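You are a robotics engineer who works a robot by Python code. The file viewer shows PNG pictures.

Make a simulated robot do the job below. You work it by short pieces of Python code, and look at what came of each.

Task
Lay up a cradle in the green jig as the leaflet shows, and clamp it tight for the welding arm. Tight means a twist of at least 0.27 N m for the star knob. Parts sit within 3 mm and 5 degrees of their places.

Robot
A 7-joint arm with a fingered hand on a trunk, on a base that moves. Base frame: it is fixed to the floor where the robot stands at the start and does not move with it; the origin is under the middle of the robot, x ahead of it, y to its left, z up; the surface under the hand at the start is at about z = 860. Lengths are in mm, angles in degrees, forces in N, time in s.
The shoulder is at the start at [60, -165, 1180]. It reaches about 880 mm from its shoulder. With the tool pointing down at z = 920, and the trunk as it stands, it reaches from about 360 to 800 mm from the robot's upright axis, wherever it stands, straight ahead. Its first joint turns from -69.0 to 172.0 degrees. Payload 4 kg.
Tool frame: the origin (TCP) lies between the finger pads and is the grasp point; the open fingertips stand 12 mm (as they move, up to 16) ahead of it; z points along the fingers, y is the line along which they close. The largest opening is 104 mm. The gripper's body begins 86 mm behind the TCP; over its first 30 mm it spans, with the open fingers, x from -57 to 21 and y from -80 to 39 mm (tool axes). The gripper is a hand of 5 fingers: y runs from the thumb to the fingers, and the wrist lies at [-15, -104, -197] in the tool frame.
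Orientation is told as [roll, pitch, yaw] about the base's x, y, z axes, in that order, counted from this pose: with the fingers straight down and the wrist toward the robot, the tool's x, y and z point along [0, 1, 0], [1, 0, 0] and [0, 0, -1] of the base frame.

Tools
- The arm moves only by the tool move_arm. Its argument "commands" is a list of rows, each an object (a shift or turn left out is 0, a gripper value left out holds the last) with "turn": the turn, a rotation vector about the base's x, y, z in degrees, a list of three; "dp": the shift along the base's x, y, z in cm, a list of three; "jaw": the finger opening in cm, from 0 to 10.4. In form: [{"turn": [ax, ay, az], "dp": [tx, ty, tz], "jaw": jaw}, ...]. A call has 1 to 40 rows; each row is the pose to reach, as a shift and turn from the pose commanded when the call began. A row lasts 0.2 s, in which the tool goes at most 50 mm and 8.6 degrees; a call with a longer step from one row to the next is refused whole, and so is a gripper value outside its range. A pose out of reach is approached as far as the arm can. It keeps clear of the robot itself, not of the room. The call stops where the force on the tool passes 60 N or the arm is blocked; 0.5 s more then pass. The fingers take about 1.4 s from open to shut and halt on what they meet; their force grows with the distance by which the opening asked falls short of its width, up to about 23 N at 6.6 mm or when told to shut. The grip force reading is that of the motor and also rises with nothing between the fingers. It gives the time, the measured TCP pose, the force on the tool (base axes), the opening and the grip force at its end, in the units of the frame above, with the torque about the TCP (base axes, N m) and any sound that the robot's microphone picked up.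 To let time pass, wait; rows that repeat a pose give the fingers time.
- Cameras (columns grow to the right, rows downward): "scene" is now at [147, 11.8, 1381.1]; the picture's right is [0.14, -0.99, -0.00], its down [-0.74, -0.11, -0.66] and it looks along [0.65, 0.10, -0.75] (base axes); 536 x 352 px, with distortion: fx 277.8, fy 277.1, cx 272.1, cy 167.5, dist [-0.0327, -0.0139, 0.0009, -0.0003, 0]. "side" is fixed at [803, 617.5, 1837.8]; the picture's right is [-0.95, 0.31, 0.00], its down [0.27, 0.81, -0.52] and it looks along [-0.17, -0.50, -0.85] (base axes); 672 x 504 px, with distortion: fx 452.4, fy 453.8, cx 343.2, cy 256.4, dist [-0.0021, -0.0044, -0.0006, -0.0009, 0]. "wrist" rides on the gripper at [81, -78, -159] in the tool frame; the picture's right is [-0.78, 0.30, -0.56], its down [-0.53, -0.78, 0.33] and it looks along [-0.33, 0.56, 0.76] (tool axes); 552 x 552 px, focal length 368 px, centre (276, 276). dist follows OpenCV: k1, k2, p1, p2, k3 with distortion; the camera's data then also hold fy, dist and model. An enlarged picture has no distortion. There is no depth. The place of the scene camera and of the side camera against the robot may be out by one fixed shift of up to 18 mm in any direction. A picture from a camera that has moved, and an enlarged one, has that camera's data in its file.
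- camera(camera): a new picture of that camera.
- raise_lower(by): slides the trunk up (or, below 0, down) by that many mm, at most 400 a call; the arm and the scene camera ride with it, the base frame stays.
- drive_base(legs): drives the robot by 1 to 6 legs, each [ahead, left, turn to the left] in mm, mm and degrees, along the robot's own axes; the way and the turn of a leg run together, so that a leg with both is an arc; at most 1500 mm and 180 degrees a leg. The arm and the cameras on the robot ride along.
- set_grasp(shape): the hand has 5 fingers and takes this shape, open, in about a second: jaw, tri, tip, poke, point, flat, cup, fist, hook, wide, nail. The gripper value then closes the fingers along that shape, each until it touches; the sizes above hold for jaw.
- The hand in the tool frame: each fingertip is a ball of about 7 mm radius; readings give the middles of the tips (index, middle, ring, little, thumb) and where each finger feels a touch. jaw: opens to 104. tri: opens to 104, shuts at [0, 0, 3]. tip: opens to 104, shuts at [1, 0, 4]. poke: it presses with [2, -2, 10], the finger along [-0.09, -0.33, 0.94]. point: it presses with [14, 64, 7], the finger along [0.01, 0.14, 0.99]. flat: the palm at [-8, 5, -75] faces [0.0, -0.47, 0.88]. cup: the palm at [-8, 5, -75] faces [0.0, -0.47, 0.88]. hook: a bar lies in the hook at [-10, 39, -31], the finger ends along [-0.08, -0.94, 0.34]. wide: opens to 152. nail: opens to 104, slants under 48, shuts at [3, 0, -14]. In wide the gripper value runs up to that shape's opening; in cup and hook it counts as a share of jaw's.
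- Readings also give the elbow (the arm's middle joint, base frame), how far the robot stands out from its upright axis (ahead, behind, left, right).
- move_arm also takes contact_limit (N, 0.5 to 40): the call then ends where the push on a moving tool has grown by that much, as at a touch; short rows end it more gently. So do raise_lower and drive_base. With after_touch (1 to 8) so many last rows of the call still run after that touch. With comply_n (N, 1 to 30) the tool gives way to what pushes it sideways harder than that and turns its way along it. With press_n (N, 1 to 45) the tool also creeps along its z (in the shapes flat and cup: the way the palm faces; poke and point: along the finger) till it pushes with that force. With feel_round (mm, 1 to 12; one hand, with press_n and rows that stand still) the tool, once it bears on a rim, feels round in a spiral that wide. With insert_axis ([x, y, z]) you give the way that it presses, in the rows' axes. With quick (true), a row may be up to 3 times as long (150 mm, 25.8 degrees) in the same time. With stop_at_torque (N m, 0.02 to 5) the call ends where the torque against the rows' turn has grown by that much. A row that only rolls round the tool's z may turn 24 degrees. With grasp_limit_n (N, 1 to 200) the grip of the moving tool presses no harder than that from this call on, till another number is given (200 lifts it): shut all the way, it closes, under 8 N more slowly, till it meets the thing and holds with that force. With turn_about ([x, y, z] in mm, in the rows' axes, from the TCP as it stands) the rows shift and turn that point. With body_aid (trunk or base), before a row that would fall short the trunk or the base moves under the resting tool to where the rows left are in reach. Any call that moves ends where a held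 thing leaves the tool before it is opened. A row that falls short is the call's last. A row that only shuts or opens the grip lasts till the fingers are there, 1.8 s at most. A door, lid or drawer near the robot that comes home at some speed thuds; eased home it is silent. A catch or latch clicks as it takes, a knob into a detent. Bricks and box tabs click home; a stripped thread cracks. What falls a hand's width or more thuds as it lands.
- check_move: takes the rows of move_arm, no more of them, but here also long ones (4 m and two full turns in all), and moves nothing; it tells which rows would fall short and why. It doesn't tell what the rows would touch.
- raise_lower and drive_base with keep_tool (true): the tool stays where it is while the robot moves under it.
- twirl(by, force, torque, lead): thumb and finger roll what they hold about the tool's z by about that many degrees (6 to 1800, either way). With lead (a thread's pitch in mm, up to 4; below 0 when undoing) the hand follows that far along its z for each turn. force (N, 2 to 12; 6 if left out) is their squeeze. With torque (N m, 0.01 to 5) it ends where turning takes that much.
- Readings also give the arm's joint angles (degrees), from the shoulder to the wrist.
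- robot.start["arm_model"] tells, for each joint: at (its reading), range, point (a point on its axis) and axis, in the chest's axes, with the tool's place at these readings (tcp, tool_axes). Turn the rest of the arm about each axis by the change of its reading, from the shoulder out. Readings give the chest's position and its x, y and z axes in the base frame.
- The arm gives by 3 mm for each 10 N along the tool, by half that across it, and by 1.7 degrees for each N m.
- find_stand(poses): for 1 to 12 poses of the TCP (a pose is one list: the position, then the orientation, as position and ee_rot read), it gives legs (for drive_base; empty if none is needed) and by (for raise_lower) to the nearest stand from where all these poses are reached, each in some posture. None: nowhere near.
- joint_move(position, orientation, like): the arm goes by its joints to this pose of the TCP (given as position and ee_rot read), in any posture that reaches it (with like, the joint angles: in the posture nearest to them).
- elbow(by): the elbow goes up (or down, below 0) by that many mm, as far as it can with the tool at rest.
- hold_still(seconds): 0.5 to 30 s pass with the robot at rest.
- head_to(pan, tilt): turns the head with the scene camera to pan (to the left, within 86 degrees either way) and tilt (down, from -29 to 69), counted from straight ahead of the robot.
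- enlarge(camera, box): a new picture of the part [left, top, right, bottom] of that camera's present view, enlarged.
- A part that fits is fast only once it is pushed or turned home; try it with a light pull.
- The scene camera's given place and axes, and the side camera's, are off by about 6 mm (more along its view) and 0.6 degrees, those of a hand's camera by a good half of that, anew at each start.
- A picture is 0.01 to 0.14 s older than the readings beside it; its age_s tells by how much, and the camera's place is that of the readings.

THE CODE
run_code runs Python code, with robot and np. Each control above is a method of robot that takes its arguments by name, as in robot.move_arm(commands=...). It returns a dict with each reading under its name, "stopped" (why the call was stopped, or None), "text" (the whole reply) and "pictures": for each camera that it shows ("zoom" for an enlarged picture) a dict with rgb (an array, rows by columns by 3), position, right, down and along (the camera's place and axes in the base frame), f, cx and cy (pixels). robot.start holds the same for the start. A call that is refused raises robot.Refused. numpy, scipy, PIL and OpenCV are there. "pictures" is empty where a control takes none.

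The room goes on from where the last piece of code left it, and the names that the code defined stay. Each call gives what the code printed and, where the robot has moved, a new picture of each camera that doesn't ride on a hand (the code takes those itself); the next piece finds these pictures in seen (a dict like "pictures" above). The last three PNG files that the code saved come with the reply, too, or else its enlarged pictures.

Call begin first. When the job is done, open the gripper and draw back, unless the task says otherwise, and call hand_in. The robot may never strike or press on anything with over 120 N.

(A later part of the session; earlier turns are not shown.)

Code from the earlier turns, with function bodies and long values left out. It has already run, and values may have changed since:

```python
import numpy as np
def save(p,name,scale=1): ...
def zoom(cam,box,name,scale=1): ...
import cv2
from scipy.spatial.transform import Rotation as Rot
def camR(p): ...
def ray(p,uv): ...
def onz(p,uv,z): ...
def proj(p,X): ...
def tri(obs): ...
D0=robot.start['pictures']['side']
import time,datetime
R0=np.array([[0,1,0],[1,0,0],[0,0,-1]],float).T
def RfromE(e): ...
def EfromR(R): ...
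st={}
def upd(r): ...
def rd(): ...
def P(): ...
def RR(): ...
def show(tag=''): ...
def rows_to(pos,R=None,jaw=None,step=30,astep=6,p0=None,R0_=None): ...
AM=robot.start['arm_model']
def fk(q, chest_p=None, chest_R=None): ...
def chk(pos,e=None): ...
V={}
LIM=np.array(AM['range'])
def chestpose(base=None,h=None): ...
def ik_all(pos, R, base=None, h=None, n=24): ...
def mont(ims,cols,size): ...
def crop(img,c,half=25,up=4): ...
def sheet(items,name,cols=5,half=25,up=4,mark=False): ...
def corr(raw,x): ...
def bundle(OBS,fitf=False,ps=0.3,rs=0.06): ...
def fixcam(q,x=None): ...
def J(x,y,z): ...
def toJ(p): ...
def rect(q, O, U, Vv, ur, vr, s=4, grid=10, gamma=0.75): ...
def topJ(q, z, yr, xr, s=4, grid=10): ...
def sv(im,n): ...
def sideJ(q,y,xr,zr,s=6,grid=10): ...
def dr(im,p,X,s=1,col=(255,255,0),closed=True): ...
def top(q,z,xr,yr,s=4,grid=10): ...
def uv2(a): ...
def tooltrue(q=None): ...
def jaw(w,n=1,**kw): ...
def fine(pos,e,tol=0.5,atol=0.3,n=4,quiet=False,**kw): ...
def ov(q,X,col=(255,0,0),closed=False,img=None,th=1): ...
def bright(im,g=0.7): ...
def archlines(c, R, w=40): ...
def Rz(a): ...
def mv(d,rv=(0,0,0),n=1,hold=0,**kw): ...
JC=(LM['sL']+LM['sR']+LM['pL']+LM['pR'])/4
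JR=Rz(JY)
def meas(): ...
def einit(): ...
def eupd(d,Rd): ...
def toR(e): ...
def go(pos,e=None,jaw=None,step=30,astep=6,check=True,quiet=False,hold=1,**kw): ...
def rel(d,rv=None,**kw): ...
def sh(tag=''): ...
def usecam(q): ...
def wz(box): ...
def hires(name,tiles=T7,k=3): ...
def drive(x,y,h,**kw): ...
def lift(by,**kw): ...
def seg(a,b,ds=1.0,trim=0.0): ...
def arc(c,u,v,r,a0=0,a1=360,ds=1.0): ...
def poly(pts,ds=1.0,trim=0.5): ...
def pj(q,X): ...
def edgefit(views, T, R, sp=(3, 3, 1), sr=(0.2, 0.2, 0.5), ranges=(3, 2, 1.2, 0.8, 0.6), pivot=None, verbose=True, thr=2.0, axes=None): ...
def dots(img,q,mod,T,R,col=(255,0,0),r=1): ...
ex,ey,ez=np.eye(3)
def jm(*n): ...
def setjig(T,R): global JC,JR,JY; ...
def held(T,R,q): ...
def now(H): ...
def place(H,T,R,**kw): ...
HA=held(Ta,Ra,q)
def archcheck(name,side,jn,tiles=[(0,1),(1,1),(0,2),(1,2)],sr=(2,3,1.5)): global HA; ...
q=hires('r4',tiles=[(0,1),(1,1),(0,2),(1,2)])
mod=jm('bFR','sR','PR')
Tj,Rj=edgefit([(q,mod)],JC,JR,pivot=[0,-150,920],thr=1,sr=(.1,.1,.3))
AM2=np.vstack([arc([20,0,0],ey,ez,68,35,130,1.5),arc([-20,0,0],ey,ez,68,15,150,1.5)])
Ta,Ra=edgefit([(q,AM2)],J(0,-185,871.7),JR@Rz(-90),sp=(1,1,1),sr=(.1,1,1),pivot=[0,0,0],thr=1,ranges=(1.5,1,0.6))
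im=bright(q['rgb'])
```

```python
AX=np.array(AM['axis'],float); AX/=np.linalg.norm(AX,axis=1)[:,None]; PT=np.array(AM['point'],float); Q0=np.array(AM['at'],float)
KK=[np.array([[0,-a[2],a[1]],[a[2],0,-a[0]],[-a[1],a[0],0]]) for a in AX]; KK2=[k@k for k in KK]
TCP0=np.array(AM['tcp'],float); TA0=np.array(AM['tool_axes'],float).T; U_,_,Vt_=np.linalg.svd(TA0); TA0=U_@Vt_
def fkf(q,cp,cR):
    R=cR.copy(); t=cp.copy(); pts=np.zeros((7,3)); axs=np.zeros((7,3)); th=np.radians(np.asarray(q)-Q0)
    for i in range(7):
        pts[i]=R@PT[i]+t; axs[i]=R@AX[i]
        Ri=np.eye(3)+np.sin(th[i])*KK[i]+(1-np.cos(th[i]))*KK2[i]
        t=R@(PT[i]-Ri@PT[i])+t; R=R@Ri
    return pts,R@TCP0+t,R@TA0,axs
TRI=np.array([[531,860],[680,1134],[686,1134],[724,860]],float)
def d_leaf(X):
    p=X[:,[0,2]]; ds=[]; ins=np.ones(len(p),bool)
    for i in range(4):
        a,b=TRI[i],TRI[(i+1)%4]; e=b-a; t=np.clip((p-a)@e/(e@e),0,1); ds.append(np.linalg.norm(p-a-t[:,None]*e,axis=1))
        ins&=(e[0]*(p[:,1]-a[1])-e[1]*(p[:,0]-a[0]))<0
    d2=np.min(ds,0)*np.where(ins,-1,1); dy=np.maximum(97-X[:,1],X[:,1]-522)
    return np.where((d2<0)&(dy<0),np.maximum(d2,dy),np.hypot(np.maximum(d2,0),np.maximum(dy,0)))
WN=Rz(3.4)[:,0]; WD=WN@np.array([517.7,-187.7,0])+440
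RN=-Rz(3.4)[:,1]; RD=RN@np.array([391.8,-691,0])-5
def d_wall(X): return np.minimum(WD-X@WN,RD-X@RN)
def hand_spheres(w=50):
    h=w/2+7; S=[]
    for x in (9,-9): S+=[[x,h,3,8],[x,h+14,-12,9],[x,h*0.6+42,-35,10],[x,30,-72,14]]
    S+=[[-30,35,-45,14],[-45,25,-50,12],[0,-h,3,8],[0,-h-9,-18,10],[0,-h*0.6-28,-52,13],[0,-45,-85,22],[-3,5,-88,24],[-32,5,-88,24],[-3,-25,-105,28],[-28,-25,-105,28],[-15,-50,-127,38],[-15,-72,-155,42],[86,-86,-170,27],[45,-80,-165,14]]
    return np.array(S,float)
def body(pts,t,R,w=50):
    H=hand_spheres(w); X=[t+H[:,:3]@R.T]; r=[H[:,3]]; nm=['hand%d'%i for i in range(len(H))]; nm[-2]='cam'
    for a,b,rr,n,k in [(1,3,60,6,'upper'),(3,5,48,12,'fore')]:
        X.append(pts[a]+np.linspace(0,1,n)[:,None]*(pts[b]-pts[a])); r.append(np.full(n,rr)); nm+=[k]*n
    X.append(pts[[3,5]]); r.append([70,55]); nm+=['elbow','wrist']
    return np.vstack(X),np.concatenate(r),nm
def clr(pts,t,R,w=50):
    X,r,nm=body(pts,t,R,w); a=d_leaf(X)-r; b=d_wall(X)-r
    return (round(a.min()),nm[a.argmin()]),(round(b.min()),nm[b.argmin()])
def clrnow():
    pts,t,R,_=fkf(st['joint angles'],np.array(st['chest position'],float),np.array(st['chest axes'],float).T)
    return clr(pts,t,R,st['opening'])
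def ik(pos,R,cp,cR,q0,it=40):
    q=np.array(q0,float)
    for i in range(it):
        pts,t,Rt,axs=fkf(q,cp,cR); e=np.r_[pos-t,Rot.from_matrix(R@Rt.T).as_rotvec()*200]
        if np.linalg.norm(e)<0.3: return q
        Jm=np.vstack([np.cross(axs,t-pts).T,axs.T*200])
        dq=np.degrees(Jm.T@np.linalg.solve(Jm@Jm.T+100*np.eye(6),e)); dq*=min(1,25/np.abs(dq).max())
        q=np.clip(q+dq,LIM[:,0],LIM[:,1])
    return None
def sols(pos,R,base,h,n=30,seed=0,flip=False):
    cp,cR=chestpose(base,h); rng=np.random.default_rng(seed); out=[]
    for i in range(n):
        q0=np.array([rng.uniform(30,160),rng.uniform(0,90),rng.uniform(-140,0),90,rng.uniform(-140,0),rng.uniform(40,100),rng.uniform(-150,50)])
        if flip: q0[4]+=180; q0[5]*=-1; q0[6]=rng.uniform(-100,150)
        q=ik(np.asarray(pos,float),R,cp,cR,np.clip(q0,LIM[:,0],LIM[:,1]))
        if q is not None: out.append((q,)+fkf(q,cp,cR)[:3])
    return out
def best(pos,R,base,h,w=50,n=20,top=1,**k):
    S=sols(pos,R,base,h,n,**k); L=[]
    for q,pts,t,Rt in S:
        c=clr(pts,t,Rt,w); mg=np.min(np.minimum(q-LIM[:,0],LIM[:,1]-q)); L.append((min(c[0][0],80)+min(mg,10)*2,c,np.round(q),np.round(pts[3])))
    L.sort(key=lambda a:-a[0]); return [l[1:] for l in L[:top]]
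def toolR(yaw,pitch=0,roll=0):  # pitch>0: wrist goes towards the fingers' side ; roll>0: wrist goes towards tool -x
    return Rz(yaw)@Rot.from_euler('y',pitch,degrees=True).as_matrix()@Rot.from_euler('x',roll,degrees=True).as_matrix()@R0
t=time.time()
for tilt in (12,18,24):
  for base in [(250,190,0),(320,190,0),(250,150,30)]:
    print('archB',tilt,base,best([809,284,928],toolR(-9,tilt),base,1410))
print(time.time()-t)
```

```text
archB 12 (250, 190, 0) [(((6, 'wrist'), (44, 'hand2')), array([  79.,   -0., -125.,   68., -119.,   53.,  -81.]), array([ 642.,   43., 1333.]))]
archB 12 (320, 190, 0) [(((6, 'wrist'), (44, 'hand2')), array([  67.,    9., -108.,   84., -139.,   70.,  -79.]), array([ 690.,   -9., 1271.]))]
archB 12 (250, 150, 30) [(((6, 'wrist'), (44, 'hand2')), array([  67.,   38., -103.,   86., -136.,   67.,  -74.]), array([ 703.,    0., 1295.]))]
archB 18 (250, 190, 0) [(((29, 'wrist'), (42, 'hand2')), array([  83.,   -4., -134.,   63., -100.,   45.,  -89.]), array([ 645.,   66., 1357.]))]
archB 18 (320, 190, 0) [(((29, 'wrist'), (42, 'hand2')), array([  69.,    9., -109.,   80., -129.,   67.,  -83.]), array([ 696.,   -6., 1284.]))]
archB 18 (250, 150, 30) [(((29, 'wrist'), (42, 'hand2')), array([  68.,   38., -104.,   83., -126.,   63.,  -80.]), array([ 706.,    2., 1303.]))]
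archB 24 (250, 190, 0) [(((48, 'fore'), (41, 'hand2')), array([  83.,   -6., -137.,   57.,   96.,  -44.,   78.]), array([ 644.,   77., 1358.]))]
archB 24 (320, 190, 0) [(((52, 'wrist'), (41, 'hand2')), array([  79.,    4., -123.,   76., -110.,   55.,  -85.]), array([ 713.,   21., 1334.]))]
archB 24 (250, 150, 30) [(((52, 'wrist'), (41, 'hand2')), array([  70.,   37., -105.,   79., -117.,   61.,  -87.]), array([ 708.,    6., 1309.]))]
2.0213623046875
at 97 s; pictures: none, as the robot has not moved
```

```python
for yaw,roll in [(101,0),(101,8),(101,14),(-79,0),(-79,-10),(-79,-20),(-79,-30)]:
  for base in [(330,195,0),(330,195,-25),(300,150,30)]:
    print('strap',yaw,roll,base,best([801,442,872],toolR(yaw,0,roll),base,1410,w=135)+best([801,442,872],toolR(yaw,0,roll),base,1410,w=135,flip=True))
for yaw in (-30,0,20,40,60,90):
  for roll in (0,-15):
    print('knob',yaw,roll,best([890,149,880],toolR(yaw,0,roll),(300,100,0),1410,w=55))
```

```text
strap 101 0 (330, 195, 0) [(((7, 'cam'), (36, 'wrist')), array([  58.,  -13., -105.,   35.,  -63.,   40.,  108.]), array([ 665.,  124., 1231.])), (((7, 'cam'), (36, 'wrist')), array([  58.,  -13., -108.,   35.,  120.,  -40.,  -73.]), array([ 667.,  125., 1234.]))]
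strap 101 0 (330, 195, -25) []
strap 101 0 (300, 150, 30) [(((7, 'cam'), (36, 'wrist')), array([ 53.,  20., -84.,  53., -81.,  37., 124.]), array([ 710.,   86., 1216.])), (((7, 'cam'), (36, 'wrist')), array([ 51.,  20., -80.,  53.,  95., -39., -55.]), array([ 705.,   85., 1209.]))]
strap 101 8 (330, 195, 0) []
strap 101 8 (330, 195, -25) []
strap 101 8 (300, 150, 30) [(((32, 'cam'), (9, 'wrist')), array([  71.,   10., -136.,   42.,   -4.,   34.,   93.]), array([ 729.,  159., 1288.])), (((32, 'cam'), (9, 'wrist')), array([  65.,   13., -116.,   42.,  149.,  -37.,  -75.]), array([ 726.,  136., 1264.]))]
strap 101 14 (330, 195, 0) []
strap 101 14 (330, 195, -25) []
strap 101 14 (300, 150, 30) [(((47, 'hand0'), (-11, 'wrist')), array([  67.,    6., -134.,   29.,   -4.,   47.,   96.]), array([ 711.,  174., 1265.])), (((46, 'hand0'), (-10, 'wrist')), array([  63.,    9., -115.,   29.,  153.,  -48.,  -78.]), array([ 710.,  159., 1250.]))]
strap -79 0 (330, 195, 0) []
strap -79 0 (330, 195, -25) []
strap -79 0 (300, 150, 30) []
strap -79 -10 (330, 195, 0) []
strap -79 -10 (330, 195, -25) []
strap -79 -10 (300, 150, 30) []
strap -79 -20 (330, 195, 0) []
strap -79 -20 (330, 195, -25) []
strap -79 -20 (300, 150, 30) []
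strap -79 -30 (330, 195, 0) []
strap -79 -30 (330, 195, -25) []
strap -79 -30 (300, 150, 30) []
knob -30 0 [(((23, 'fore'), (-19, 'hand2')), array([  75.,   -8., -139.,   57., -122.,   57.,  -55.]), array([ 680.,   -5., 1307.]))]
knob -30 -15 [(((19, 'fore'), (-24, 'hand2')), array([  68.,  -17., -139.,   36., -109.,   66.,  -78.]), array([ 655.,   47., 1278.]))]
knob 0 0 [(((27, 'fore'), (-25, 'hand2')), array([  76.,    1., -137.,   66., -141.,   42.,  -68.]), array([ 688.,  -57., 1315.]))]
knob 0 -15 [(((18, 'fore'), (-25, 'hand2')), array([  74.,   -6., -137.,   58., -131.,   54.,  -82.]), array([ 680.,  -13., 1303.]))]
knob 20 0 [(((46, 'fore'), (-24, 'hand6')), array([  76.,    6., -137.,   67., -149.,   28.,  -80.]), array([ 688.,  -83., 1317.]))]
knob 20 -15 [(((18, 'fore'), (-22, 'hand6')), array([  72.,    3., -129.,   66., -148.,   46.,  -95.]), array([ 681.,  -65., 1293.]))]
knob 40 0 [(((44, 'cam'), (-17, 'hand6')), array([  60.,   17., -101.,   63., -130.,   26., -150.]), array([ 645., -143., 1240.]))]
knob 40 -15 [(((14, 'cam'), (-12, 'hand6')), array([ 41.,  14., -72.,  68.,  17., -45.,  22.]), array([ 587., -125., 1164.]))]
knob 60 0 [(((47, 'cam'), (-15, 'hand9')), array([  48.,   15.,  -74.,   55., -107.,   37.,  149.]), array([ 614., -132., 1193.]))]
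knob 60 -15 [(((8, 'cam'), (-3, 'hand9')), array([  72.,   12., -126.,   66., -147.,   16., -135.]), array([ 676., -118., 1294.]))]
knob 90 0 [(((84, 'cam'), (-15, 'wrist')), array([  68.,    1., -132.,   31.,  -12.,   44.,   82.]), array([ 673.,  -57., 1274.]))]
knob 90 -15 [(((43, 'cam'), (4, 'hand9')), array([ 50.,  15., -78.,  54., -90.,  37., 106.]), array([ 620., -135., 1202.]))]
at 97 s; pictures: none, as the robot has not moved
```

```python
sv(np.hstack([bright(V['v3']['rgb'][200:750,1000:1656],0.8),bright(V['v4']['rgb'][250:800,1100:1656],0.8)]),'a.png')
sv(bright(V['v5']['rgb'][0:400,500:1100],0.8),'b.png')
z1=robot.enlarge(camera='side',box=[60,0,260,150])['pictures']['zoom']; 
z2=robot.enlarge(camera='scene',box=[130,0,330,150])['pictures']['zoom']
sv(np.vstack([z1['rgb'],cv2.copyMakeBorder(z2['rgb'],0,0,0,672-z2['rgb'].shape[1],0)]),'c.png'); print(z1['rgb'].shape,z2['rgb'].shape)
```

```text
(506, 672, 3) (351, 536, 3)
at 97 s; pictures: a.png, b.png, c.png
```

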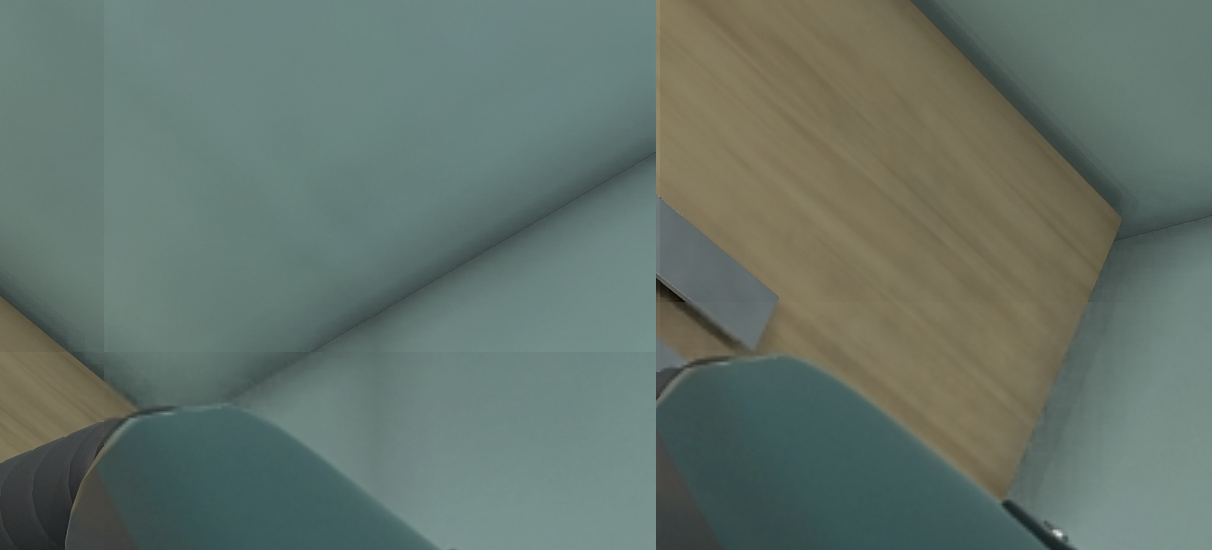

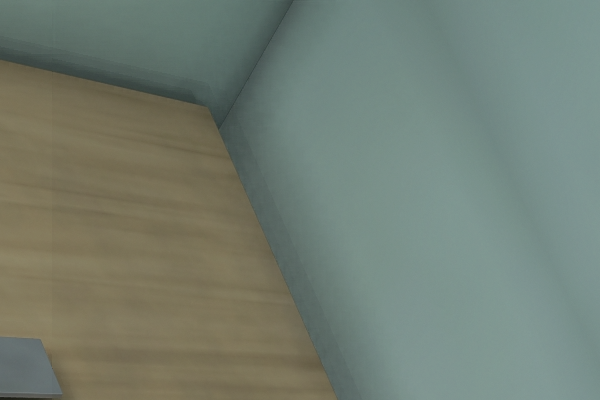

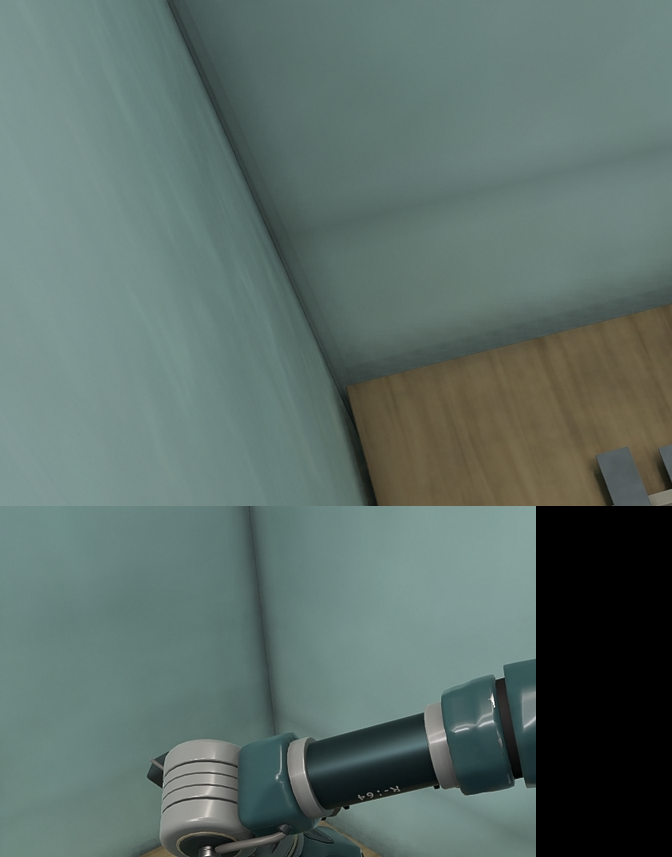

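```python
obs=[(V['v3'],(1000+656,200+152)),(V['v3'],(1000+310,200+351)),(V['v4'],(1100+1116-656,250+240)),(V['v5'],(500+220,127)),(V['v5'],(500+294,0)),(z1,(166,0)),(z1,(340,392)),(z2,(248,0)),(z2,(274,226))]
A_=[];b_=[]
for p_,uv in obs:
    o,v=ray(p_,uv); n=np.array([-v[1],v[0]]); n/=np.linalg.norm(n); A_.append(n); b_.append(n@o[:2])
A_=np.array(A_); b_=np.array(b_); c=np.linalg.lstsq(A_,b_,rcond=None)[0]; print(c,A_@c-b_)
J0=np.array([517.7,-187.7,0]); print('corner in J',(np.r_[c,0]-J0)@Rz(3.4))
print('table corner',(onz(V['v4'],(1100+1121-656,250+219),860)-J0)@Rz(3.4),(onz(V['v5'],(707,107),860)-J0)@Rz(3.4),(onz(z1,(349,387),860)-J0)@Rz(3.4))
for v in ('v0','v2'):
    print(v,)
print('knob2',tri([(V['v0'],(93*3,24*3)),(V['v2'],(265*3,101*3)),(D0,(242,319))]))
```

```text
[ 998.2 -644.1] [ 1.7  1.2 -0.8  0.1  0.2 -1.   1.2 -2.3 -0.2]
corner in J [ 452.6 -484.1    0. ]
table corner [ 446.6 -462.   860. ] [ 447.8 -463.1  860. ] [ 440.1 -463.3  860. ]
v0
v2
knob2 (array([890.5, 144.8, 881.8]), [0.4, 0.5, 0.5])
at 97 s; pictures: none, as the robot has not moved
```

```python
zb=robot.enlarge(camera='side',box=[210,230,400,480])['pictures']['zoom']
for uv in [(560,252),(645,232),(663,576),(760,550),(519,163),(688,709)]: print(uv,onz(zb,(uv[0]/1.5,uv[1]/1.5),863))
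o,v=ray(zb,(742/1.5,497/1.5)); print('rib2 top vis',o+v*(455-o[1])/v[1])
o,v=ray(zb,(613/1.5,140/1.5)); print('rib1 top vis',o+v*(165-o[1])/v[1])
sv(bright(V['v2']['rgb'][0:600,0:900]),'a.png')
WD=WN@J0+452
def d_prism(X,Pl,y0,y1):
    p=X[:,[0,2]]; ds=[]; ins=np.ones(len(p),bool); n=len(Pl)
    for i in range(n):
        a,b=Pl[i],Pl[(i+1)%n]; e=b-a; t=np.clip((p-a)@e/(e@e),0,1); ds.append(np.linalg.norm(p-a-t[:,None]*e,axis=1))
        ins&=(e[0]*(p[:,1]-a[1])-e[1]*(p[:,0]-a[0]))<0
    d2=np.min(ds,0)*np.where(ins,-1,1); dy=np.maximum(y0-X[:,1],X[:,1]-y1)
    return np.where((d2<0)&(dy<0),np.maximum(d2,dy),np.hypot(np.maximum(d2,0),np.maximum(dy,0)))
```

```text
(560, 252) [707.2 181.7 863. ]
(645, 232) [639.3 186.3 863. ]
(663, 576) [711.1 434.  863. ]
(760, 550) [642.1 438.8 863. ]
(519, 163) [715.6  96.8 863. ]
(688, 709) [723.2 517.5 863. ]
rib2 top vis [ 681.2  455.  1105.4]
rib1 top vis [658.  165.  984.5]
at 97 s; pictures: a.png
```

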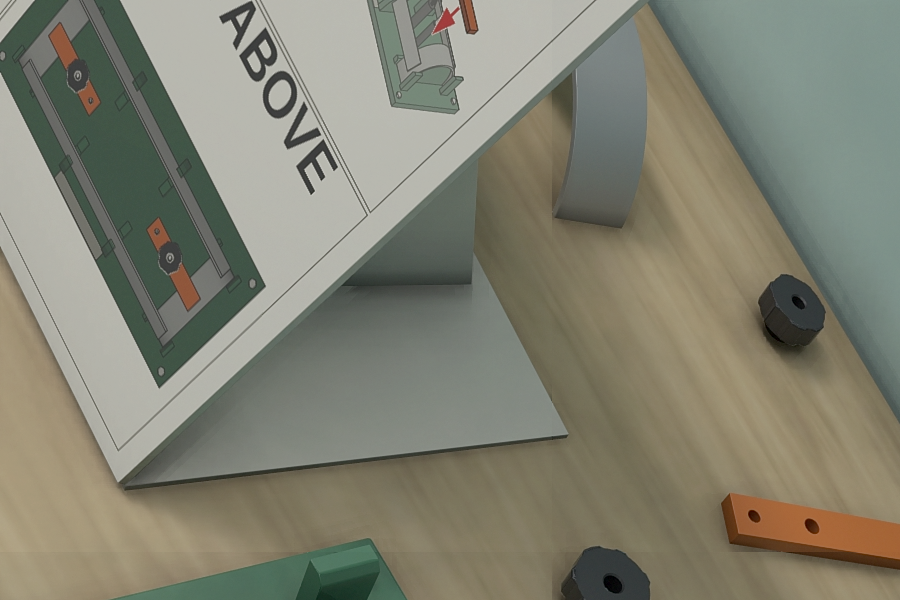

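```python
BOARD=np.array([[530,860],[678,1134],[687,1132],[539,858]],float); RIB=np.array([[535,860],[668,1105],[713,860]],float)
def d_leaf(X): return np.minimum(d_prism(X,BOARD,96,522),np.minimum(d_prism(X,RIB,178,190),d_prism(X,RIB,430,443)))
for base in [(235,200,93.4),(150,200,93.4)]:
  print(base)
  for h in (1410,1350):
    for yaw,roll in [(101,0),(101,5),(-79,0),(-79,-8)]:
      print(' strap',h,yaw,roll,best([801,442,872],toolR(yaw,0,roll),base,h,w=135),best([801,442,872],toolR(yaw,0,roll),base,h,w=135,flip=True))
  for tilt in (15,20): print(' arch',tilt,best([809,284,928],toolR(-9,tilt),base,1410))
  for yaw,roll in [(93,-15),(93,-22),(80,-20)]: print(' knob',yaw,roll,best([890,145,880],toolR(yaw,0,roll),base,1410,w=55))
```

```text
(235, 200, 93.4)
 strap 1410 101 0 [(((56, 'cam'), (48, 'wrist')), array([   8.,   86.,  -90.,   71., -123.,  -35., -150.]), array([ 732.,  296., 1369.]))] [(((56, 'cam'), (48, 'wrist')), array([  58.,   84., -147.,   71.,   67.,   40.,   26.]), array([ 729.,  322., 1371.]))]
 strap 1410 101 5 [(((66, 'cam'), (31, 'wrist')), array([  17.,   85., -101.,   65.,   50.,   40.,   41.]), array([ 730.,  302., 1360.]))] [(((66, 'cam'), (31, 'wrist')), array([  32.,   84., -118.,   66.,   54.,   42.,   39.]), array([ 729.,  310., 1361.]))]
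 strap 1410 -79 0 [(((17, 'fore'), (31, 'cam')), array([ 22.,  74., -70.,  67., -98.,  77., -13.]), array([ 713.,  337., 1310.]))] [(((17, 'fore'), (31, 'cam')), array([ 22.,  74., -71.,  67.,  82., -76., 167.]), array([ 713.,  338., 1311.]))]
 strap 1410 -79 -8 [(((33, 'fore'), (8, 'cam')), array([  59.,   71., -125.,   60.,  -71.,   67.,  -27.]), array([ 704.,  392., 1336.]))] [(((33, 'fore'), (8, 'cam')), array([  47.,   73., -106.,   59.,  102.,  -72.,  154.]), array([ 708.,  374., 1325.]))]
 strap 1350 101 0 [(((56, 'cam'), (48, 'wrist')), array([  53.,   98., -126.,   81., -137.,  -29., -142.]), array([ 735.,  257., 1361.]))] [(((56, 'cam'), (48, 'wrist')), array([  52.,   98., -125.,   81.,   43.,   29.,   38.]), array([ 735.,  258., 1362.]))]
 strap 1350 101 5 [(((66, 'cam'), (31, 'wrist')), array([  49.,   96., -124.,   76., -142.,  -35., -132.]), array([ 735.,  268., 1355.]))] [(((66, 'cam'), (31, 'wrist')), array([  38.,   96., -115.,   76.,   41.,   36.,   46.]), array([ 735.,  275., 1357.]))]
 strap 1350 -79 0 [(((21, 'fore'), (31, 'cam')), array([  69.,   82., -123.,   78.,  -89.,   74.,  -11.]), array([ 726.,  345., 1319.]))] [(((21, 'fore'), (31, 'cam')), array([ 32.,  83., -79.,  78.,  85., -79., 169.]), array([ 727.,  325., 1302.]))]
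 strap 1350 -79 -8 [(((37, 'fore'), (8, 'cam')), array([  73.,   80., -129.,   71.,  -79.,   75.,  -23.]), array([ 723.,  357., 1318.]))] [(((37, 'fore'), (8, 'cam')), array([  61.,   81., -113.,   71.,   98.,  -77.,  157.]), array([ 724.,  347., 1310.]))]
 arch 15 [(((17, 'wrist'), (55, 'hand2')), array([ -23.,  103.,  -75.,  101.,   -4.,  -20., -159.]), array([ 728.,  317., 1462.]))]
 arch 20 [(((36, 'wrist'), (53, 'hand2')), array([  63.,  112., -136.,   98., -131.,   23.,  -57.]), array([ 720.,  178., 1450.]))]
 knob 93 -15 [(((70, 'fore'), (18, 'hand9')), array([126., 111., 118.,  49.,  83.,  66.,  10.]), array([ 711.,  183., 1320.]))]
 knob 93 -22 [(((60, 'fore'), (25, 'hand9')), array([118., 112., 132.,  55.,  86.,  62.,  -2.]), array([ 711.,  171., 1332.]))]
 knob 80 -20 [(((54, 'fore'), (18, 'hand9')), array([129., 106., 111.,  62., 105.,  63.,   2.]), array([ 720.,  207., 1333.]))]
(150, 200, 93.4)
 strap 1410 101 0 [(((28, 'fore'), (49, 'wrist')), array([  7.,  77., -91.,  42.,  42.,  49.,  51.]), array([ 636.,  301., 1317.]))] [(((28, 'fore'), (48, 'wrist')), array([  18.,   77., -109.,   42.,   50.,   51.,   49.]), array([ 634.,  314., 1317.]))]
 strap 1410 101 5 [(((23, 'fore'), (31, 'wrist')), array([  4.,  73., -83.,  31.,  31.,  56.,  62.]), array([ 627.,  299., 1291.]))] [(((24, 'fore'), (31, 'wrist')), array([  7.,  73., -90.,  31.,  36.,  57.,  61.]), array([ 627.,  304., 1292.]))]
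 strap 1410 -79 0 [(((-15, 'fore'), (31, 'cam')), array([  54.,   66., -129.,   42.,  -64.,   64.,  -35.]), array([ 606.,  406., 1311.]))] [(((-15, 'fore'), (31, 'cam')), array([  55.,   66., -130.,   42.,  116.,  -64.,  145.]), array([ 606.,  406., 1312.]))]
 strap 1410 -79 -8 [(((-14, 'fore'), (8, 'cam')), array([  47.,   60., -126.,   25.,  -52.,   73.,  -52.]), array([ 589.,  413., 1277.]))] [(((-14, 'fore'), (8, 'cam')), array([  47.,   60., -128.,   25.,  130.,  -72.,  128.]), array([ 588.,  415., 1277.]))]
 strap 1350 101 0 [(((35, 'fore'), (48, 'wrist')), array([  40.,   89., -123.,   56., -137.,  -46., -131.]), array([ 648.,  297., 1325.]))] [(((35, 'fore'), (48, 'wrist')), array([  33.,   89., -116.,   56.,   43.,   46.,   49.]), array([ 648.,  297., 1325.]))]
 strap 1350 101 5 [(((37, 'fore'), (31, 'wrist')), array([  37.,   85., -124.,   49., -138.,  -54., -123.]), array([ 646.,  308., 1309.]))] [(((37, 'fore'), (31, 'wrist')), array([  24.,   86., -108.,   49.,   39.,   53.,   58.]), array([ 646.,  302., 1309.]))]
 strap 1350 -79 0 [(((-10, 'fore'), (31, 'cam')), array([  71.,   76., -133.,   56.,  -76.,   70.,  -29.]), array([ 631.,  374., 1307.]))] [(((-10, 'fore'), (31, 'cam')), array([  63.,   78., -121.,   56.,  100.,  -72.,  151.]), array([ 633.,  365., 1301.]))]
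 strap 1350 -79 -8 [(((0, 'fore'), (8, 'cam')), array([  66.,   72., -133.,   46.,  -64.,   74.,  -44.]), array([ 623.,  391., 1292.]))] [(((-1, 'fore'), (8, 'cam')), array([  61.,   74., -123.,   46.,  111.,  -76.,  137.]), array([ 625.,  383., 1287.]))]
 arch 15 [(((17, 'wrist'), (55, 'hand2')), array([  60.,  106., -136.,   83., -118.,   16.,  -67.]), array([ 644.,  213., 1438.]))]
 arch 20 [(((36, 'wrist'), (54, 'hand2')), array([  49.,  103., -130.,   79.,  -78.,   10., -101.]), array([ 647.,  237., 1440.]))]
 knob 93 -15 []
 knob 93 -22 []
 knob 80 -20 [(((2, 'fore'), (19, 'hand9')), array([135., 118., 116.,  28.,  83.,  57.,  27.]), array([ 609.,  170., 1281.]))]
at 97 s; pictures: none, as the robot has not moved
```

```python
go([500,-300,1150],[0,0,-45]); go([480,-120,1200],[0,0,0])
lift(90)
upd(robot.set_grasp(shape='wide')); print(st['opening'],st['fingertips'])
for w in (140,130,120,110):
    jaw(w,2); print(w,st['opening'],st['finger_force'],st['fingertips'])
jaw(130,2)
robot.head_to(pan=0,tilt=55)
drive(-80,180,0)
upd(robot.drive_base(legs=[[0,0,93.4-st['robot x, y, heading'][2]]])); einit(); sh(); print(st['robot x, y, heading'],st['joint angles'])
robot.head_to(pan=-80,tilt=55)
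```

```text
est [ 500.3 -299.2 1149.9] [  0.2  -0.1 -45. ] F [0.0, 0.0, -0.2] T [0.01, 0.01, -0.01] open 69.5 ff 0.0 stop None 
 est [ 479.5 -120.4 1202.1] [0. 0. 0.] F [0.5, 0.0, 0.3] T [0.04, -0.01, -0.03] open 69.5 ff 0.0 stop None 
trunk est [ 480.1 -121.1 1291.1] [ 0.1  0.1 -0. ] F [-0.8, 0.0, 0.0] T [-0.03, 0.0, 0.03] open 69.5 ff 0.0 stop None 
[3.3, -24.0, 1374.9]
150.9 [[5.6, 79.7, -12.8], [-11.0, 82.0, -13.4], [-28.5, 74.8, -11.8], [-46.3, 70.0, -28.7], [-1.6, -82.5, -14.0]]
140 140.3 0.0 [[6.5, 75.0, -8.0], [-10.3, 76.9, -8.9], [-27.2, 76.7, -12.6], [-44.6, 73.7, -32.9], [-0.1, -75.0, -8.2]]
130 130.0 0.0 [[5.6, 71.8, -4.9], [-11.5, 72.2, -3.4], [-27.2, 72.1, -8.5], [-43.5, 66.8, -27.9], [-0.3, -72.2, -6.5]]
120 119.6 0.1 [[6.3, 66.4, -2.1], [-11.4, 67.2, 0.3], [-26.8, 68.2, -3.4], [-43.2, 63.7, -23.2], [0.4, -67.5, -2.9]]
110 111.9 0.1 [[5.5, 61.4, 1.7], [-11.0, 61.9, 1.9], [-27.3, 63.4, -0.4], [-43.1, 57.6, -18.5], [-0.1, -61.3, -0.2]]
drive est [ 401.2   77.  1291.2] [ 0.  -0.1 -0.3] F [0.4, 0.0, -0.5] T [0.03, 0.03, 0.04] open 129.0 ff 0.1 stop None 
base [-77.9, 176.9, -0.1]
 est [  -2.   664.  1291.4] [-0.1  0.  93. ] F [0.5, -0.5, 0.0] T [-0.01, -0.02, -0.02] open 129.0 ff 0.0 stop None 
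[-80.8, 176.2, 93.7] [124.9, 50.0, -106.6, 126.1, -102.2, 76.5, -102.0]
at 121 s; pictures: scene, side
```

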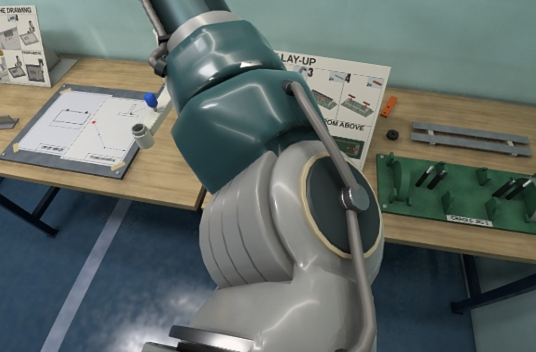

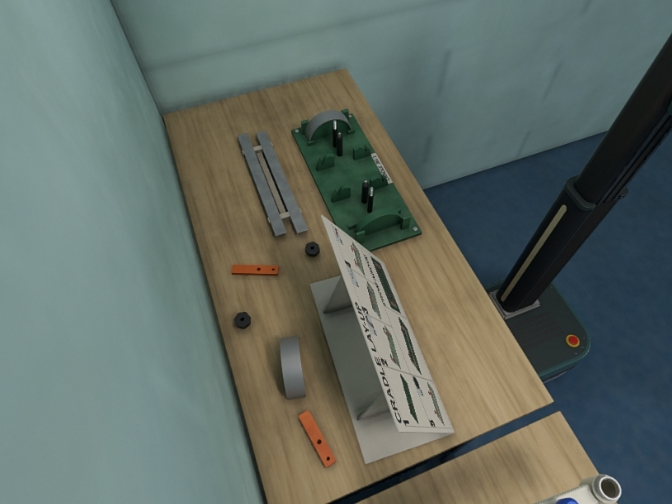

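```python
B1=(222,200,93.4); H1=1375
def listsol(pos,R,base,h,w=135,n=40):
    L=[]
    for fl in (False,True):
        for q,pts,t,Rt in sols(pos,R,base,h,n,flip=fl):
            if q[5]>0: L.append((q,pts[3],clr(pts,t,Rt,w)))
    L.sort(key=lambda a:a[1][1]); last=-1e9
    for q,el,c in L:
        if el[1]-last>35: print('  ',np.round(q),np.round(el),c); last=el[1]
for nm,pos,R in [('hover',[809,284,1190],toolR(81)),('arch',[809,284,880],toolR(81)),('strap',[801,442,868],toolR(101)),('knob',[890,145,880],toolR(93,0,-20))]:
    print(nm); listsol(pos,R,B1,H1,w=135 if nm!='knob' else 55)
```

```text
hover
   [  20.  146. -109.  105.   40.   47.   57.] [ 595.  186. 1627.] ((115, 'hand10'), (72, 'hand9'))
   [126.  52.  77. 105.  94. 100.  34.] [ 653.  439. 1492.] ((115, 'hand10'), (72, 'hand9'))
arch
   [ 108.  144. -138.   81.  -53.   31.  101.] [ 605.   32. 1279.] ((-2, 'fore'), (72, 'hand9'))
   [  39.   93. -147.   81.   89.   54.   18.] [ 722.  272. 1372.] ((12, 'cam'), (72, 'hand9'))
strap
   [ 137.  138. -140.   73.  -81.   51.  109.] [ 630.  130. 1189.] ((-27, 'fore'), (48, 'wrist'))
   [  67.   91. -147.   73.   51.   35.   35.] [ 722.  286. 1359.] ((58, 'cam'), (48, 'wrist'))
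   [ 67.  49. 147.  73. 118.  80.  30.] [ 635.  476. 1277.] ((15, 'fore'), (48, 'wrist'))
knob
   [ 108.  146. -139.   57.  -23.   43.   46.] [ 596.   25. 1276.] ((35, 'fore'), (23, 'hand9'))
   [104. 110. 147.  57.  80.  62.   3.] [ 703.  169. 1328.] ((59, 'fore'), (23, 'hand9'))
   [125. 105. 111.  57.  95.  71.   3.] [ 710.  207. 1309.] ((58, 'fore'), (23, 'hand9'))
   [162. 106.  56.  57. 113.  81.   5.] [ 706.  245. 1273.] ((46, 'fore'), (23, 'hand9'))
at 121 s; pictures: none, as the robot has not moved
```

```python
for B in [(270,160,60),(290,155,45)]:
  print(B)
  for nm,pos,R in [('hover',[809,284,1190],toolR(81,0,5)),('arch',[809,284,880],toolR(81,0,5)),('strap',[801,442,868],toolR(101)),('knob',[890,145,880],toolR(93,0,-20))]:
    print(nm); listsol(pos,R,B,1390,w=135 if nm!='knob' else 55)
```

```text
(270, 160, 60)
hover
   [ 78. 109. -82. 116. -72.  50. 161.] [ 682. -110. 1413.] ((115, 'hand10'), (68, 'hand9'))
   [  3. 132. -44. 116.   5.  23. 101.] [ 671.    2. 1607.] ((115, 'hand10'), (68, 'hand9'))
   [105.  -0. 102. 116. 104. 102.  47.] [ 622.  407. 1475.] ((115, 'hand10'), (68, 'hand9'))
arch
   [ 18.  81. -69.  89. -34.  10. 107.] [ 745.  -10. 1324.] ((25, 'cam'), (68, 'hand9'))
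   [  69.   79. -129.   89.   32.   10.   50.] [ 763.   25. 1351.] ((25, 'cam'), (68, 'hand9'))
   [ 69.   7. 128.  89. 139.  87.  42.] [ 645.  370. 1257.] ((10, 'fore'), (68, 'hand9'))
strap
   [ 38.  60. -72.  74. -72.  27. 126.] [ 749.   93. 1247.] ((57, 'fore'), (48, 'wrist'))
   [  67.   59. -118.   74.  -24.   15.   97.] [ 772.  140. 1306.] ((58, 'cam'), (48, 'wrist'))
   [  79.   53. -141.   74.   27.   15.   58.] [ 774.  182. 1336.] ((58, 'cam'), (48, 'wrist'))
knob
   [ 148.  144. -144.   83.  -98.   50.   90.] [ 558.  -85. 1154.] ((71, 'fore'), (23, 'hand9'))
   [  3.  89. -72.  83.  60.  23.  -8.] [ 740.  -33. 1366.] ((99, 'cam'), (23, 'hand9'))
   [  16.    9.   86.   83. -154.   96.   57.] [ 553.  176. 1071.] ((-45, 'fore'), (23, 'hand9'))
   [ 70.  33. 141.  83. 132.  84.  -0.] [ 739.  257. 1281.] ((64, 'fore'), (23, 'hand9'))
(290, 155, 45)
hover
   [ 78.  86. -79. 115. -81.  54. 171.] [ 718. -127. 1386.] ((115, 'hand10'), (68, 'hand9'))
   [  24.   29.   19.  115. -120.  115.  161.] [ 668.   58. 1131.] ((-31, 'elbow'), (68, 'hand9'))
arch
   [ 39.  66. -80.  89. -85.  19. 151.] [ 734.  -61. 1272.] ((25, 'cam'), (68, 'hand9'))
   [  68.   64. -120.   89.  -50.    7.  128.] [ 765.  -23. 1320.] ((25, 'cam'), (68, 'hand9'))
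   [  85.   56. -147.   89.   64.    9.   26.] [ 783.   27. 1356.] ((25, 'cam'), (68, 'hand9'))
   [   5.    7.   27.   89. -141.   83.  119.] [ 519.   79. 1057.] ((-42, 'fore'), (68, 'hand9'))
strap
   [ 45.  41. -72.  68. -88.  36. 133.] [ 734.   72. 1204.] ((19, 'elbow'), (48, 'wrist'))
   [  73.   38. -124.   68.  -29.   16.  105.] [ 773.  130. 1297.] ((58, 'cam'), (48, 'wrist'))
knob
   [ 12.  78. -59.  86. -34.   9.  69.] [ 701. -130. 1305.] ((99, 'cam'), (23, 'hand9'))
   [  67.   77. -127.   86.   51.   12.   -4.] [ 738.  -92. 1344.] ((99, 'cam'), (23, 'hand9'))
   [  12.    3.   59.   86. -148.   89.   68.] [ 531.  114. 1061.] ((-38, 'fore'), (23, 'hand9'))
   [ 55.  -1. 111.  86. 160.  94.  21.] [ 654.  268. 1191.] ((-16, 'fore'), (23, 'hand9'))
at 121 s; pictures: none, as the robot has not moved
```

```python
def family(pos,R,base,h,w=135,q3s=(-140,-120,-100,-80)):
    cp,cR=chestpose(base,h); S=[s for fl in (False,True) for s in sols(pos,R,base,h,25,flip=fl) if s[0][5]>0 and s[0][2]<0 and s[0][1]<125]
    for q3 in q3s:
        if not S: print('   none'); return
        s=min(S,key=lambda s:abs(s[0][2]-q3)); print('  ',np.round(s[0]),np.round(s[1][3]),clr(s[1],s[2],s[3],w))
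for B,h in [((235,60,93.4),1340),((235,-20,93.4),1340)]:
  print(B,h)
  for nm,pos,R in [('hover',[809,284,1170],toolR(81,0,5)),('arch',[809,284,880],toolR(81,0,5)),('strap',[801,442,868],toolR(101)),('knob',[890,145,880],toolR(93,0,-20))]:
    print(nm); family(pos,R,B,h,w=135 if nm!='knob' else 55,q3s=(-130,-100,-70))
```

```text
(235, 60, 93.4) 1340
hover
   none
arch
   [  57.  104. -129.   87.   54.   23.   43.] [ 731.   85. 1368.] ((25, 'cam'), (68, 'hand9'))
   [  45.  102. -121.   87.   62.   26.   38.] [ 733.  103. 1374.] ((25, 'cam'), (68, 'hand9'))
   [  45.  102. -121.   87.   62.   26.   38.] [ 733.  103. 1374.] ((25, 'cam'), (68, 'hand9'))
strap
   [  77.   87. -136.   71.   16.   22.   71.] [ 731.  177. 1320.] ((58, 'cam'), (48, 'wrist'))
   [  43.   88. -100.   71.    9.   22.   76.] [ 732.  170. 1315.] ((58, 'cam'), (48, 'wrist'))
   [ 25.  88. -81.  71.   6.  22.  78.] [ 732.  167. 1313.] ((58, 'cam'), (48, 'wrist'))
knob
   none
(235, -20, 93.4) 1340
hover
   none
arch
   [  69.  100. -130.   83.   32.   14.   66.] [ 734.   26. 1344.] ((25, 'cam'), (68, 'hand9'))
   [  54.   98. -118.   83.   45.   16.   56.] [ 735.   40. 1351.] ((25, 'cam'), (68, 'hand9'))
   [  54.   98. -118.   83.   45.   16.   56.] [ 735.   40. 1351.] ((25, 'cam'), (68, 'hand9'))
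strap
   [  79.   74. -142.   58.   21.   26.   77.] [ 712.  170. 1306.] ((54, 'fore'), (48, 'wrist'))
   [ 50.  78. -99.  58. -11.  25.  96.] [ 719.  136. 1282.] ((51, 'fore'), (48, 'wrist'))
   [ 26.  77. -65.  58. -31.  27. 108.] [ 719.  117. 1262.] ((46, 'fore'), (48, 'wrist'))
knob
   [  64.  107. -141.   83.   76.   27.   -4.] [ 728.  -17. 1365.] ((97, 'fore'), (23, 'hand9'))
   [  64.  107. -141.   83.   76.   27.   -4.] [ 728.  -17. 1365.] ((97, 'fore'), (23, 'hand9'))
   [  64.  107. -141.   83.   76.   27.   -4.] [ 728.  -17. 1365.] ((97, 'fore'), (23, 'hand9'))
at 121 s; pictures: none, as the robot has not moved
```

```python
def ik3(pos,R,cp,cR,q0,q3,it=60):
    q=np.array(q0,float); q[2]=q3; idx=[0,1,3,4,5,6]
    for i in range(it):
        pts,t,Rt,axs=fkf(q,cp,cR); e=np.r_[pos-t,Rot.from_matrix(R@Rt.T).as_rotvec()*200]
        if np.linalg.norm(e)<0.5: return q,pts,t,Rt
        Jm=np.vstack([np.cross(axs,t-pts).T,axs.T*200])[:,idx]
        dq=np.degrees(Jm.T@np.linalg.solve(Jm@Jm.T+30*np.eye(6),e)); dq*=min(1,25/np.abs(dq).max()); q[idx]+=dq
    return None
res=[]
poses=[([809,284,880],toolR(81,0,5),135),([801,442,868],toolR(101),135),([890,145,880],toolR(93,0,-20),55)]
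for hd in (25,40,55):
 for bx in (230,270,310):
  for by in (80,150):
   for h in (1300,1350,1400):
    cp,cR=chestpose((bx,by,hd),h); out=[]
    for pos,R,w in poses[:2]:
      for q3 in (-120,-90):
        s=ik3(np.array(pos,float),R,cp,cR,[60,40,q3,70,-70,30,120],q3)
        if s is None: out.append((-99,0,0)); continue
        X,r,nm=body(*s[1:],w); a=d_leaf(X)-r; k=[i for i,n in enumerate(nm) if n in('fore','elbow','upper')]
        out.append((a[k].min(),s[0][5],s[0][3]))
    o=np.array(out); res.append((min(o[:,0].min()/2,abs(o[:,1]).min(),o[:,2].min()-20),hd,bx,by,h,np.round(o).tolist()))
res.sort(key=lambda a:-a[0])
for r_ in res[:8]: print(r_)
```

```text
(np.float64(16.626741998987015), 40, 310, 80, 1300, [[79.0, 17.0, 98.0], [73.0, 30.0, 98.0], [73.0, 22.0, 70.0], [33.0, 37.0, 70.0]])
(np.float64(15.8152338524915), 55, 270, 150, 1300, [[60.0, 16.0, 101.0], [58.0, 18.0, 101.0], [75.0, 20.0, 84.0], [42.0, 30.0, 84.0]])
(np.float64(15.528107339161377), 55, 270, 80, 1300, [[68.0, 16.0, 97.0], [64.0, 22.0, 97.0], [71.0, 22.0, 73.0], [37.0, 33.0, 73.0]])
(np.float64(15.459708562379852), 40, 310, 150, 1300, [[71.0, 17.0, 103.0], [65.0, 27.0, 103.0], [78.0, 20.0, 83.0], [31.0, 35.0, 83.0]])
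(np.float64(15.22281197421393), 55, 310, 80, 1300, [[82.0, 15.0, 105.0], [78.0, 21.0, 105.0], [83.0, 18.0, 82.0], [51.0, 31.0, 82.0]])
(np.float64(15.01028523987519), 55, 230, 150, 1350, [[54.0, 15.0, 86.0], [46.0, 19.0, 86.0], [57.0, 24.0, 67.0], [38.0, 31.0, 67.0]])
(np.float64(14.652657760470747), 55, 230, 150, 1400, [[59.0, 15.0, 77.0], [50.0, 17.0, 77.0], [55.0, 24.0, 57.0], [39.0, 30.0, 57.0]])
(np.float64(13.53084356512463), 55, 310, 150, 1300, [[73.0, 14.0, 109.0], [71.0, 15.0, 109.0], [83.0, 17.0, 92.0], [55.0, 28.0, 92.0]])
at 121 s; pictures: none, as the robot has not moved
```

```python
drive(-170,110,93.4)
upd(robot.drive_base(legs=[[0,0,50-st['robot x, y, heading'][2]]])); einit(); sh(); print(st['robot x, y, heading'])
lift(1340-st['chest position'][2])
bx,by,bh=st['robot x, y, heading']
tp=np.array([809-290+bx,230-110+by,1200.]); Rt=toolR(81,0,0)
cp,cR=chestpose()
for q3 in (-130,-110,-90):
    s=ik3(tp,Rt,cp,cR,[70,75,q3,110,-70,40,150],q3); print(None if s is None else (np.round(s[0]),np.round(s[1][3])))
```

```text
drive est [ -90.4  596.5 1291.2] [ 0.  -0.  92.7] F [-0.7, 0.2, 0.5] T [0.0, 0.02, -0.02] open 129.0 ff 0.1 stop None 
base [-169.4, 111.4, 93.1]
 est [ 220.   411.8 1291.1] [-0.   0.1 49.3] F [0.1, 0.1, -0.1] T [-0.03, 0.03, -0.02] open 129.0 ff 0.0 stop None 
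[-166.5, 111.9, 49.6]
trunk est [ 220.1  411.5 1257. ] [ 0.   0.  49.2] F [0.1, -0.5, 0.5] T [0.04, 0.02, -0.01] open 129.0 ff 0.1 stop None 
[-164.9, 112.3, 1341.0]
(array([ 144.,   96., -130.,  120.,  -84.,   67.,  174.]), array([ 255., -169., 1318.]))
(array([ 122.,   95., -110.,  120.,  -82.,   65.,  174.]), array([ 254., -172., 1331.]))
(array([101.,  94., -90., 120., -81.,  63., 174.]), array([ 253., -174., 1340.]))
at 126 s; pictures: scene, side
```

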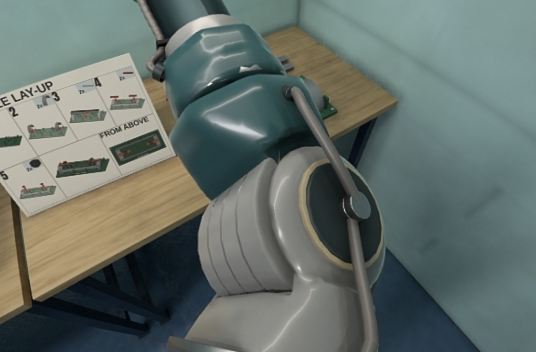

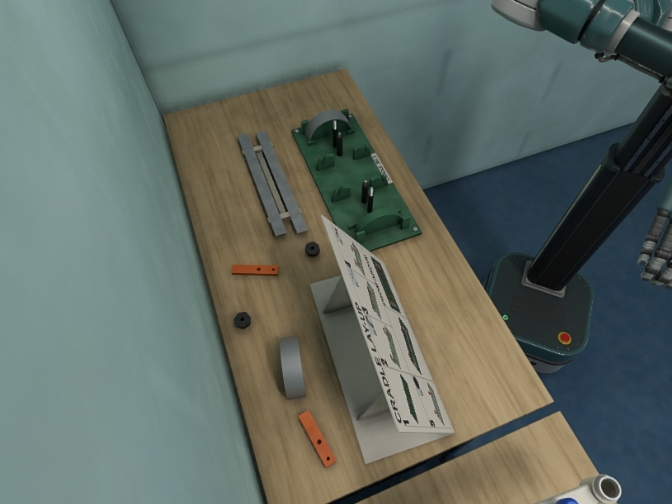

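```python
Rt=toolR(100,0,0); s=ik3(tp,Rt,cp,cR,[70,75,-115,110,-70,40,150],-115); print(np.round(s[0]))
def jmove(pos,R,like=None):
    kw={} if like is None else dict(like=[float(a) for a in like])
    upd(robot.joint_move(position=[float(a) for a in pos],orientation=[float(a) for a in EfromR(R)],**kw)); einit(); sh('jm'); print(st['joint angles'],st['elbow'])
jmove(tp,Rt,s[0])
cp2,cR2=chestpose((290,110,50),1340); q=s[0]
for pos,R in [([809,230,1200],toolR(100)),([809,260,1100],toolR(95)),([809,284,1000],toolR(85,0,5)),([809,284,880],toolR(81,0,5)),([801,442,868],toolR(101))]:
    s2=ik3(np.array(pos,float),R,cp2,cR2,q,-115); q=s2[0]; print(np.round(q),np.round(s2[1][3]),clr(*s2[1:],135))
```

```text
[ 125.   92. -115.  113.  -68.   68.  149.]
jm est [ 352.2  230.7 1200.3] [  0.1   0.2 100. ] F [-0.3, -0.5, 0.2] T [0.01, -0.03, 0.02] open 129.0 ff 0.0 stop None 
[116.5, 91.3, -104.9, 113.0, -68.4, 68.5, 150.2] [266.1, -159.5, 1341.5]
[ 126.   92. -115.  113.  -69.   68.  149.] [ 721. -161. 1336.] ((111, 'hand0'), (55, 'wrist'))
[ 107.   88. -115.  114.  -77.   48.  153.] [ 733. -144. 1341.] ((96, 'hand2'), (62, 'wrist'))
[  89.   80. -115.  107.  -83.   30.  165.] [ 758. -104. 1331.] ((36, 'cam'), (62, 'wrist'))
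[  71.   70. -115.   96.  -88.   12.  169.] [ 773.  -57. 1290.] ((25, 'cam'), (68, 'hand9'))
[  74.   44. -115.   74.  -58.   20.  133.] [ 783.   95. 1262.] ((58, 'cam'), (48, 'wrist'))
at 132 s; pictures: scene, side
```

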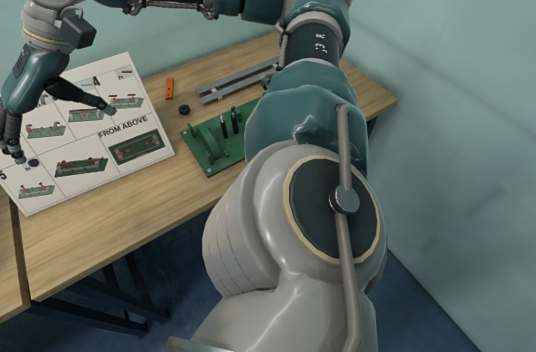

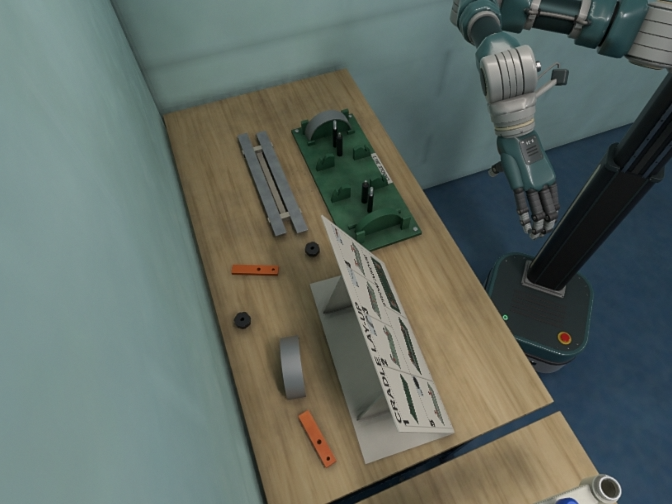

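```python
drive(120,110,50)
z=robot.camera(camera='side')['pictures']['side']; save(z,'a.png')
drive(275,110,50); print(clrnow())
q=hires('c0')
sv(cv2.resize(bright(q['rgb']),(1104,1104),interpolation=cv2.INTER_AREA),'b.png')
```

```text
drive est [ 634.4  235.3 1200.3] [  0.1   0.2 100.5] F [-0.2, 0.3, 0.3] T [0.03, 0.02, -0.02] open 129.0 ff 0.1 stop None 
base [113.8, 110.6, 50.2]
drive est [ 792.7  231.5 1200.2] [  0.1   0.2 100.4] F [0.3, 0.1, 0.5] T [0.02, 0.01, 0.02] open 129.0 ff 0.0 stop None 
base [271.9, 110.9, 49.8]
((98, 'hand0'), (72, 'wrist'))
at 136 s; pictures: scene, side, a.png, b.png
```

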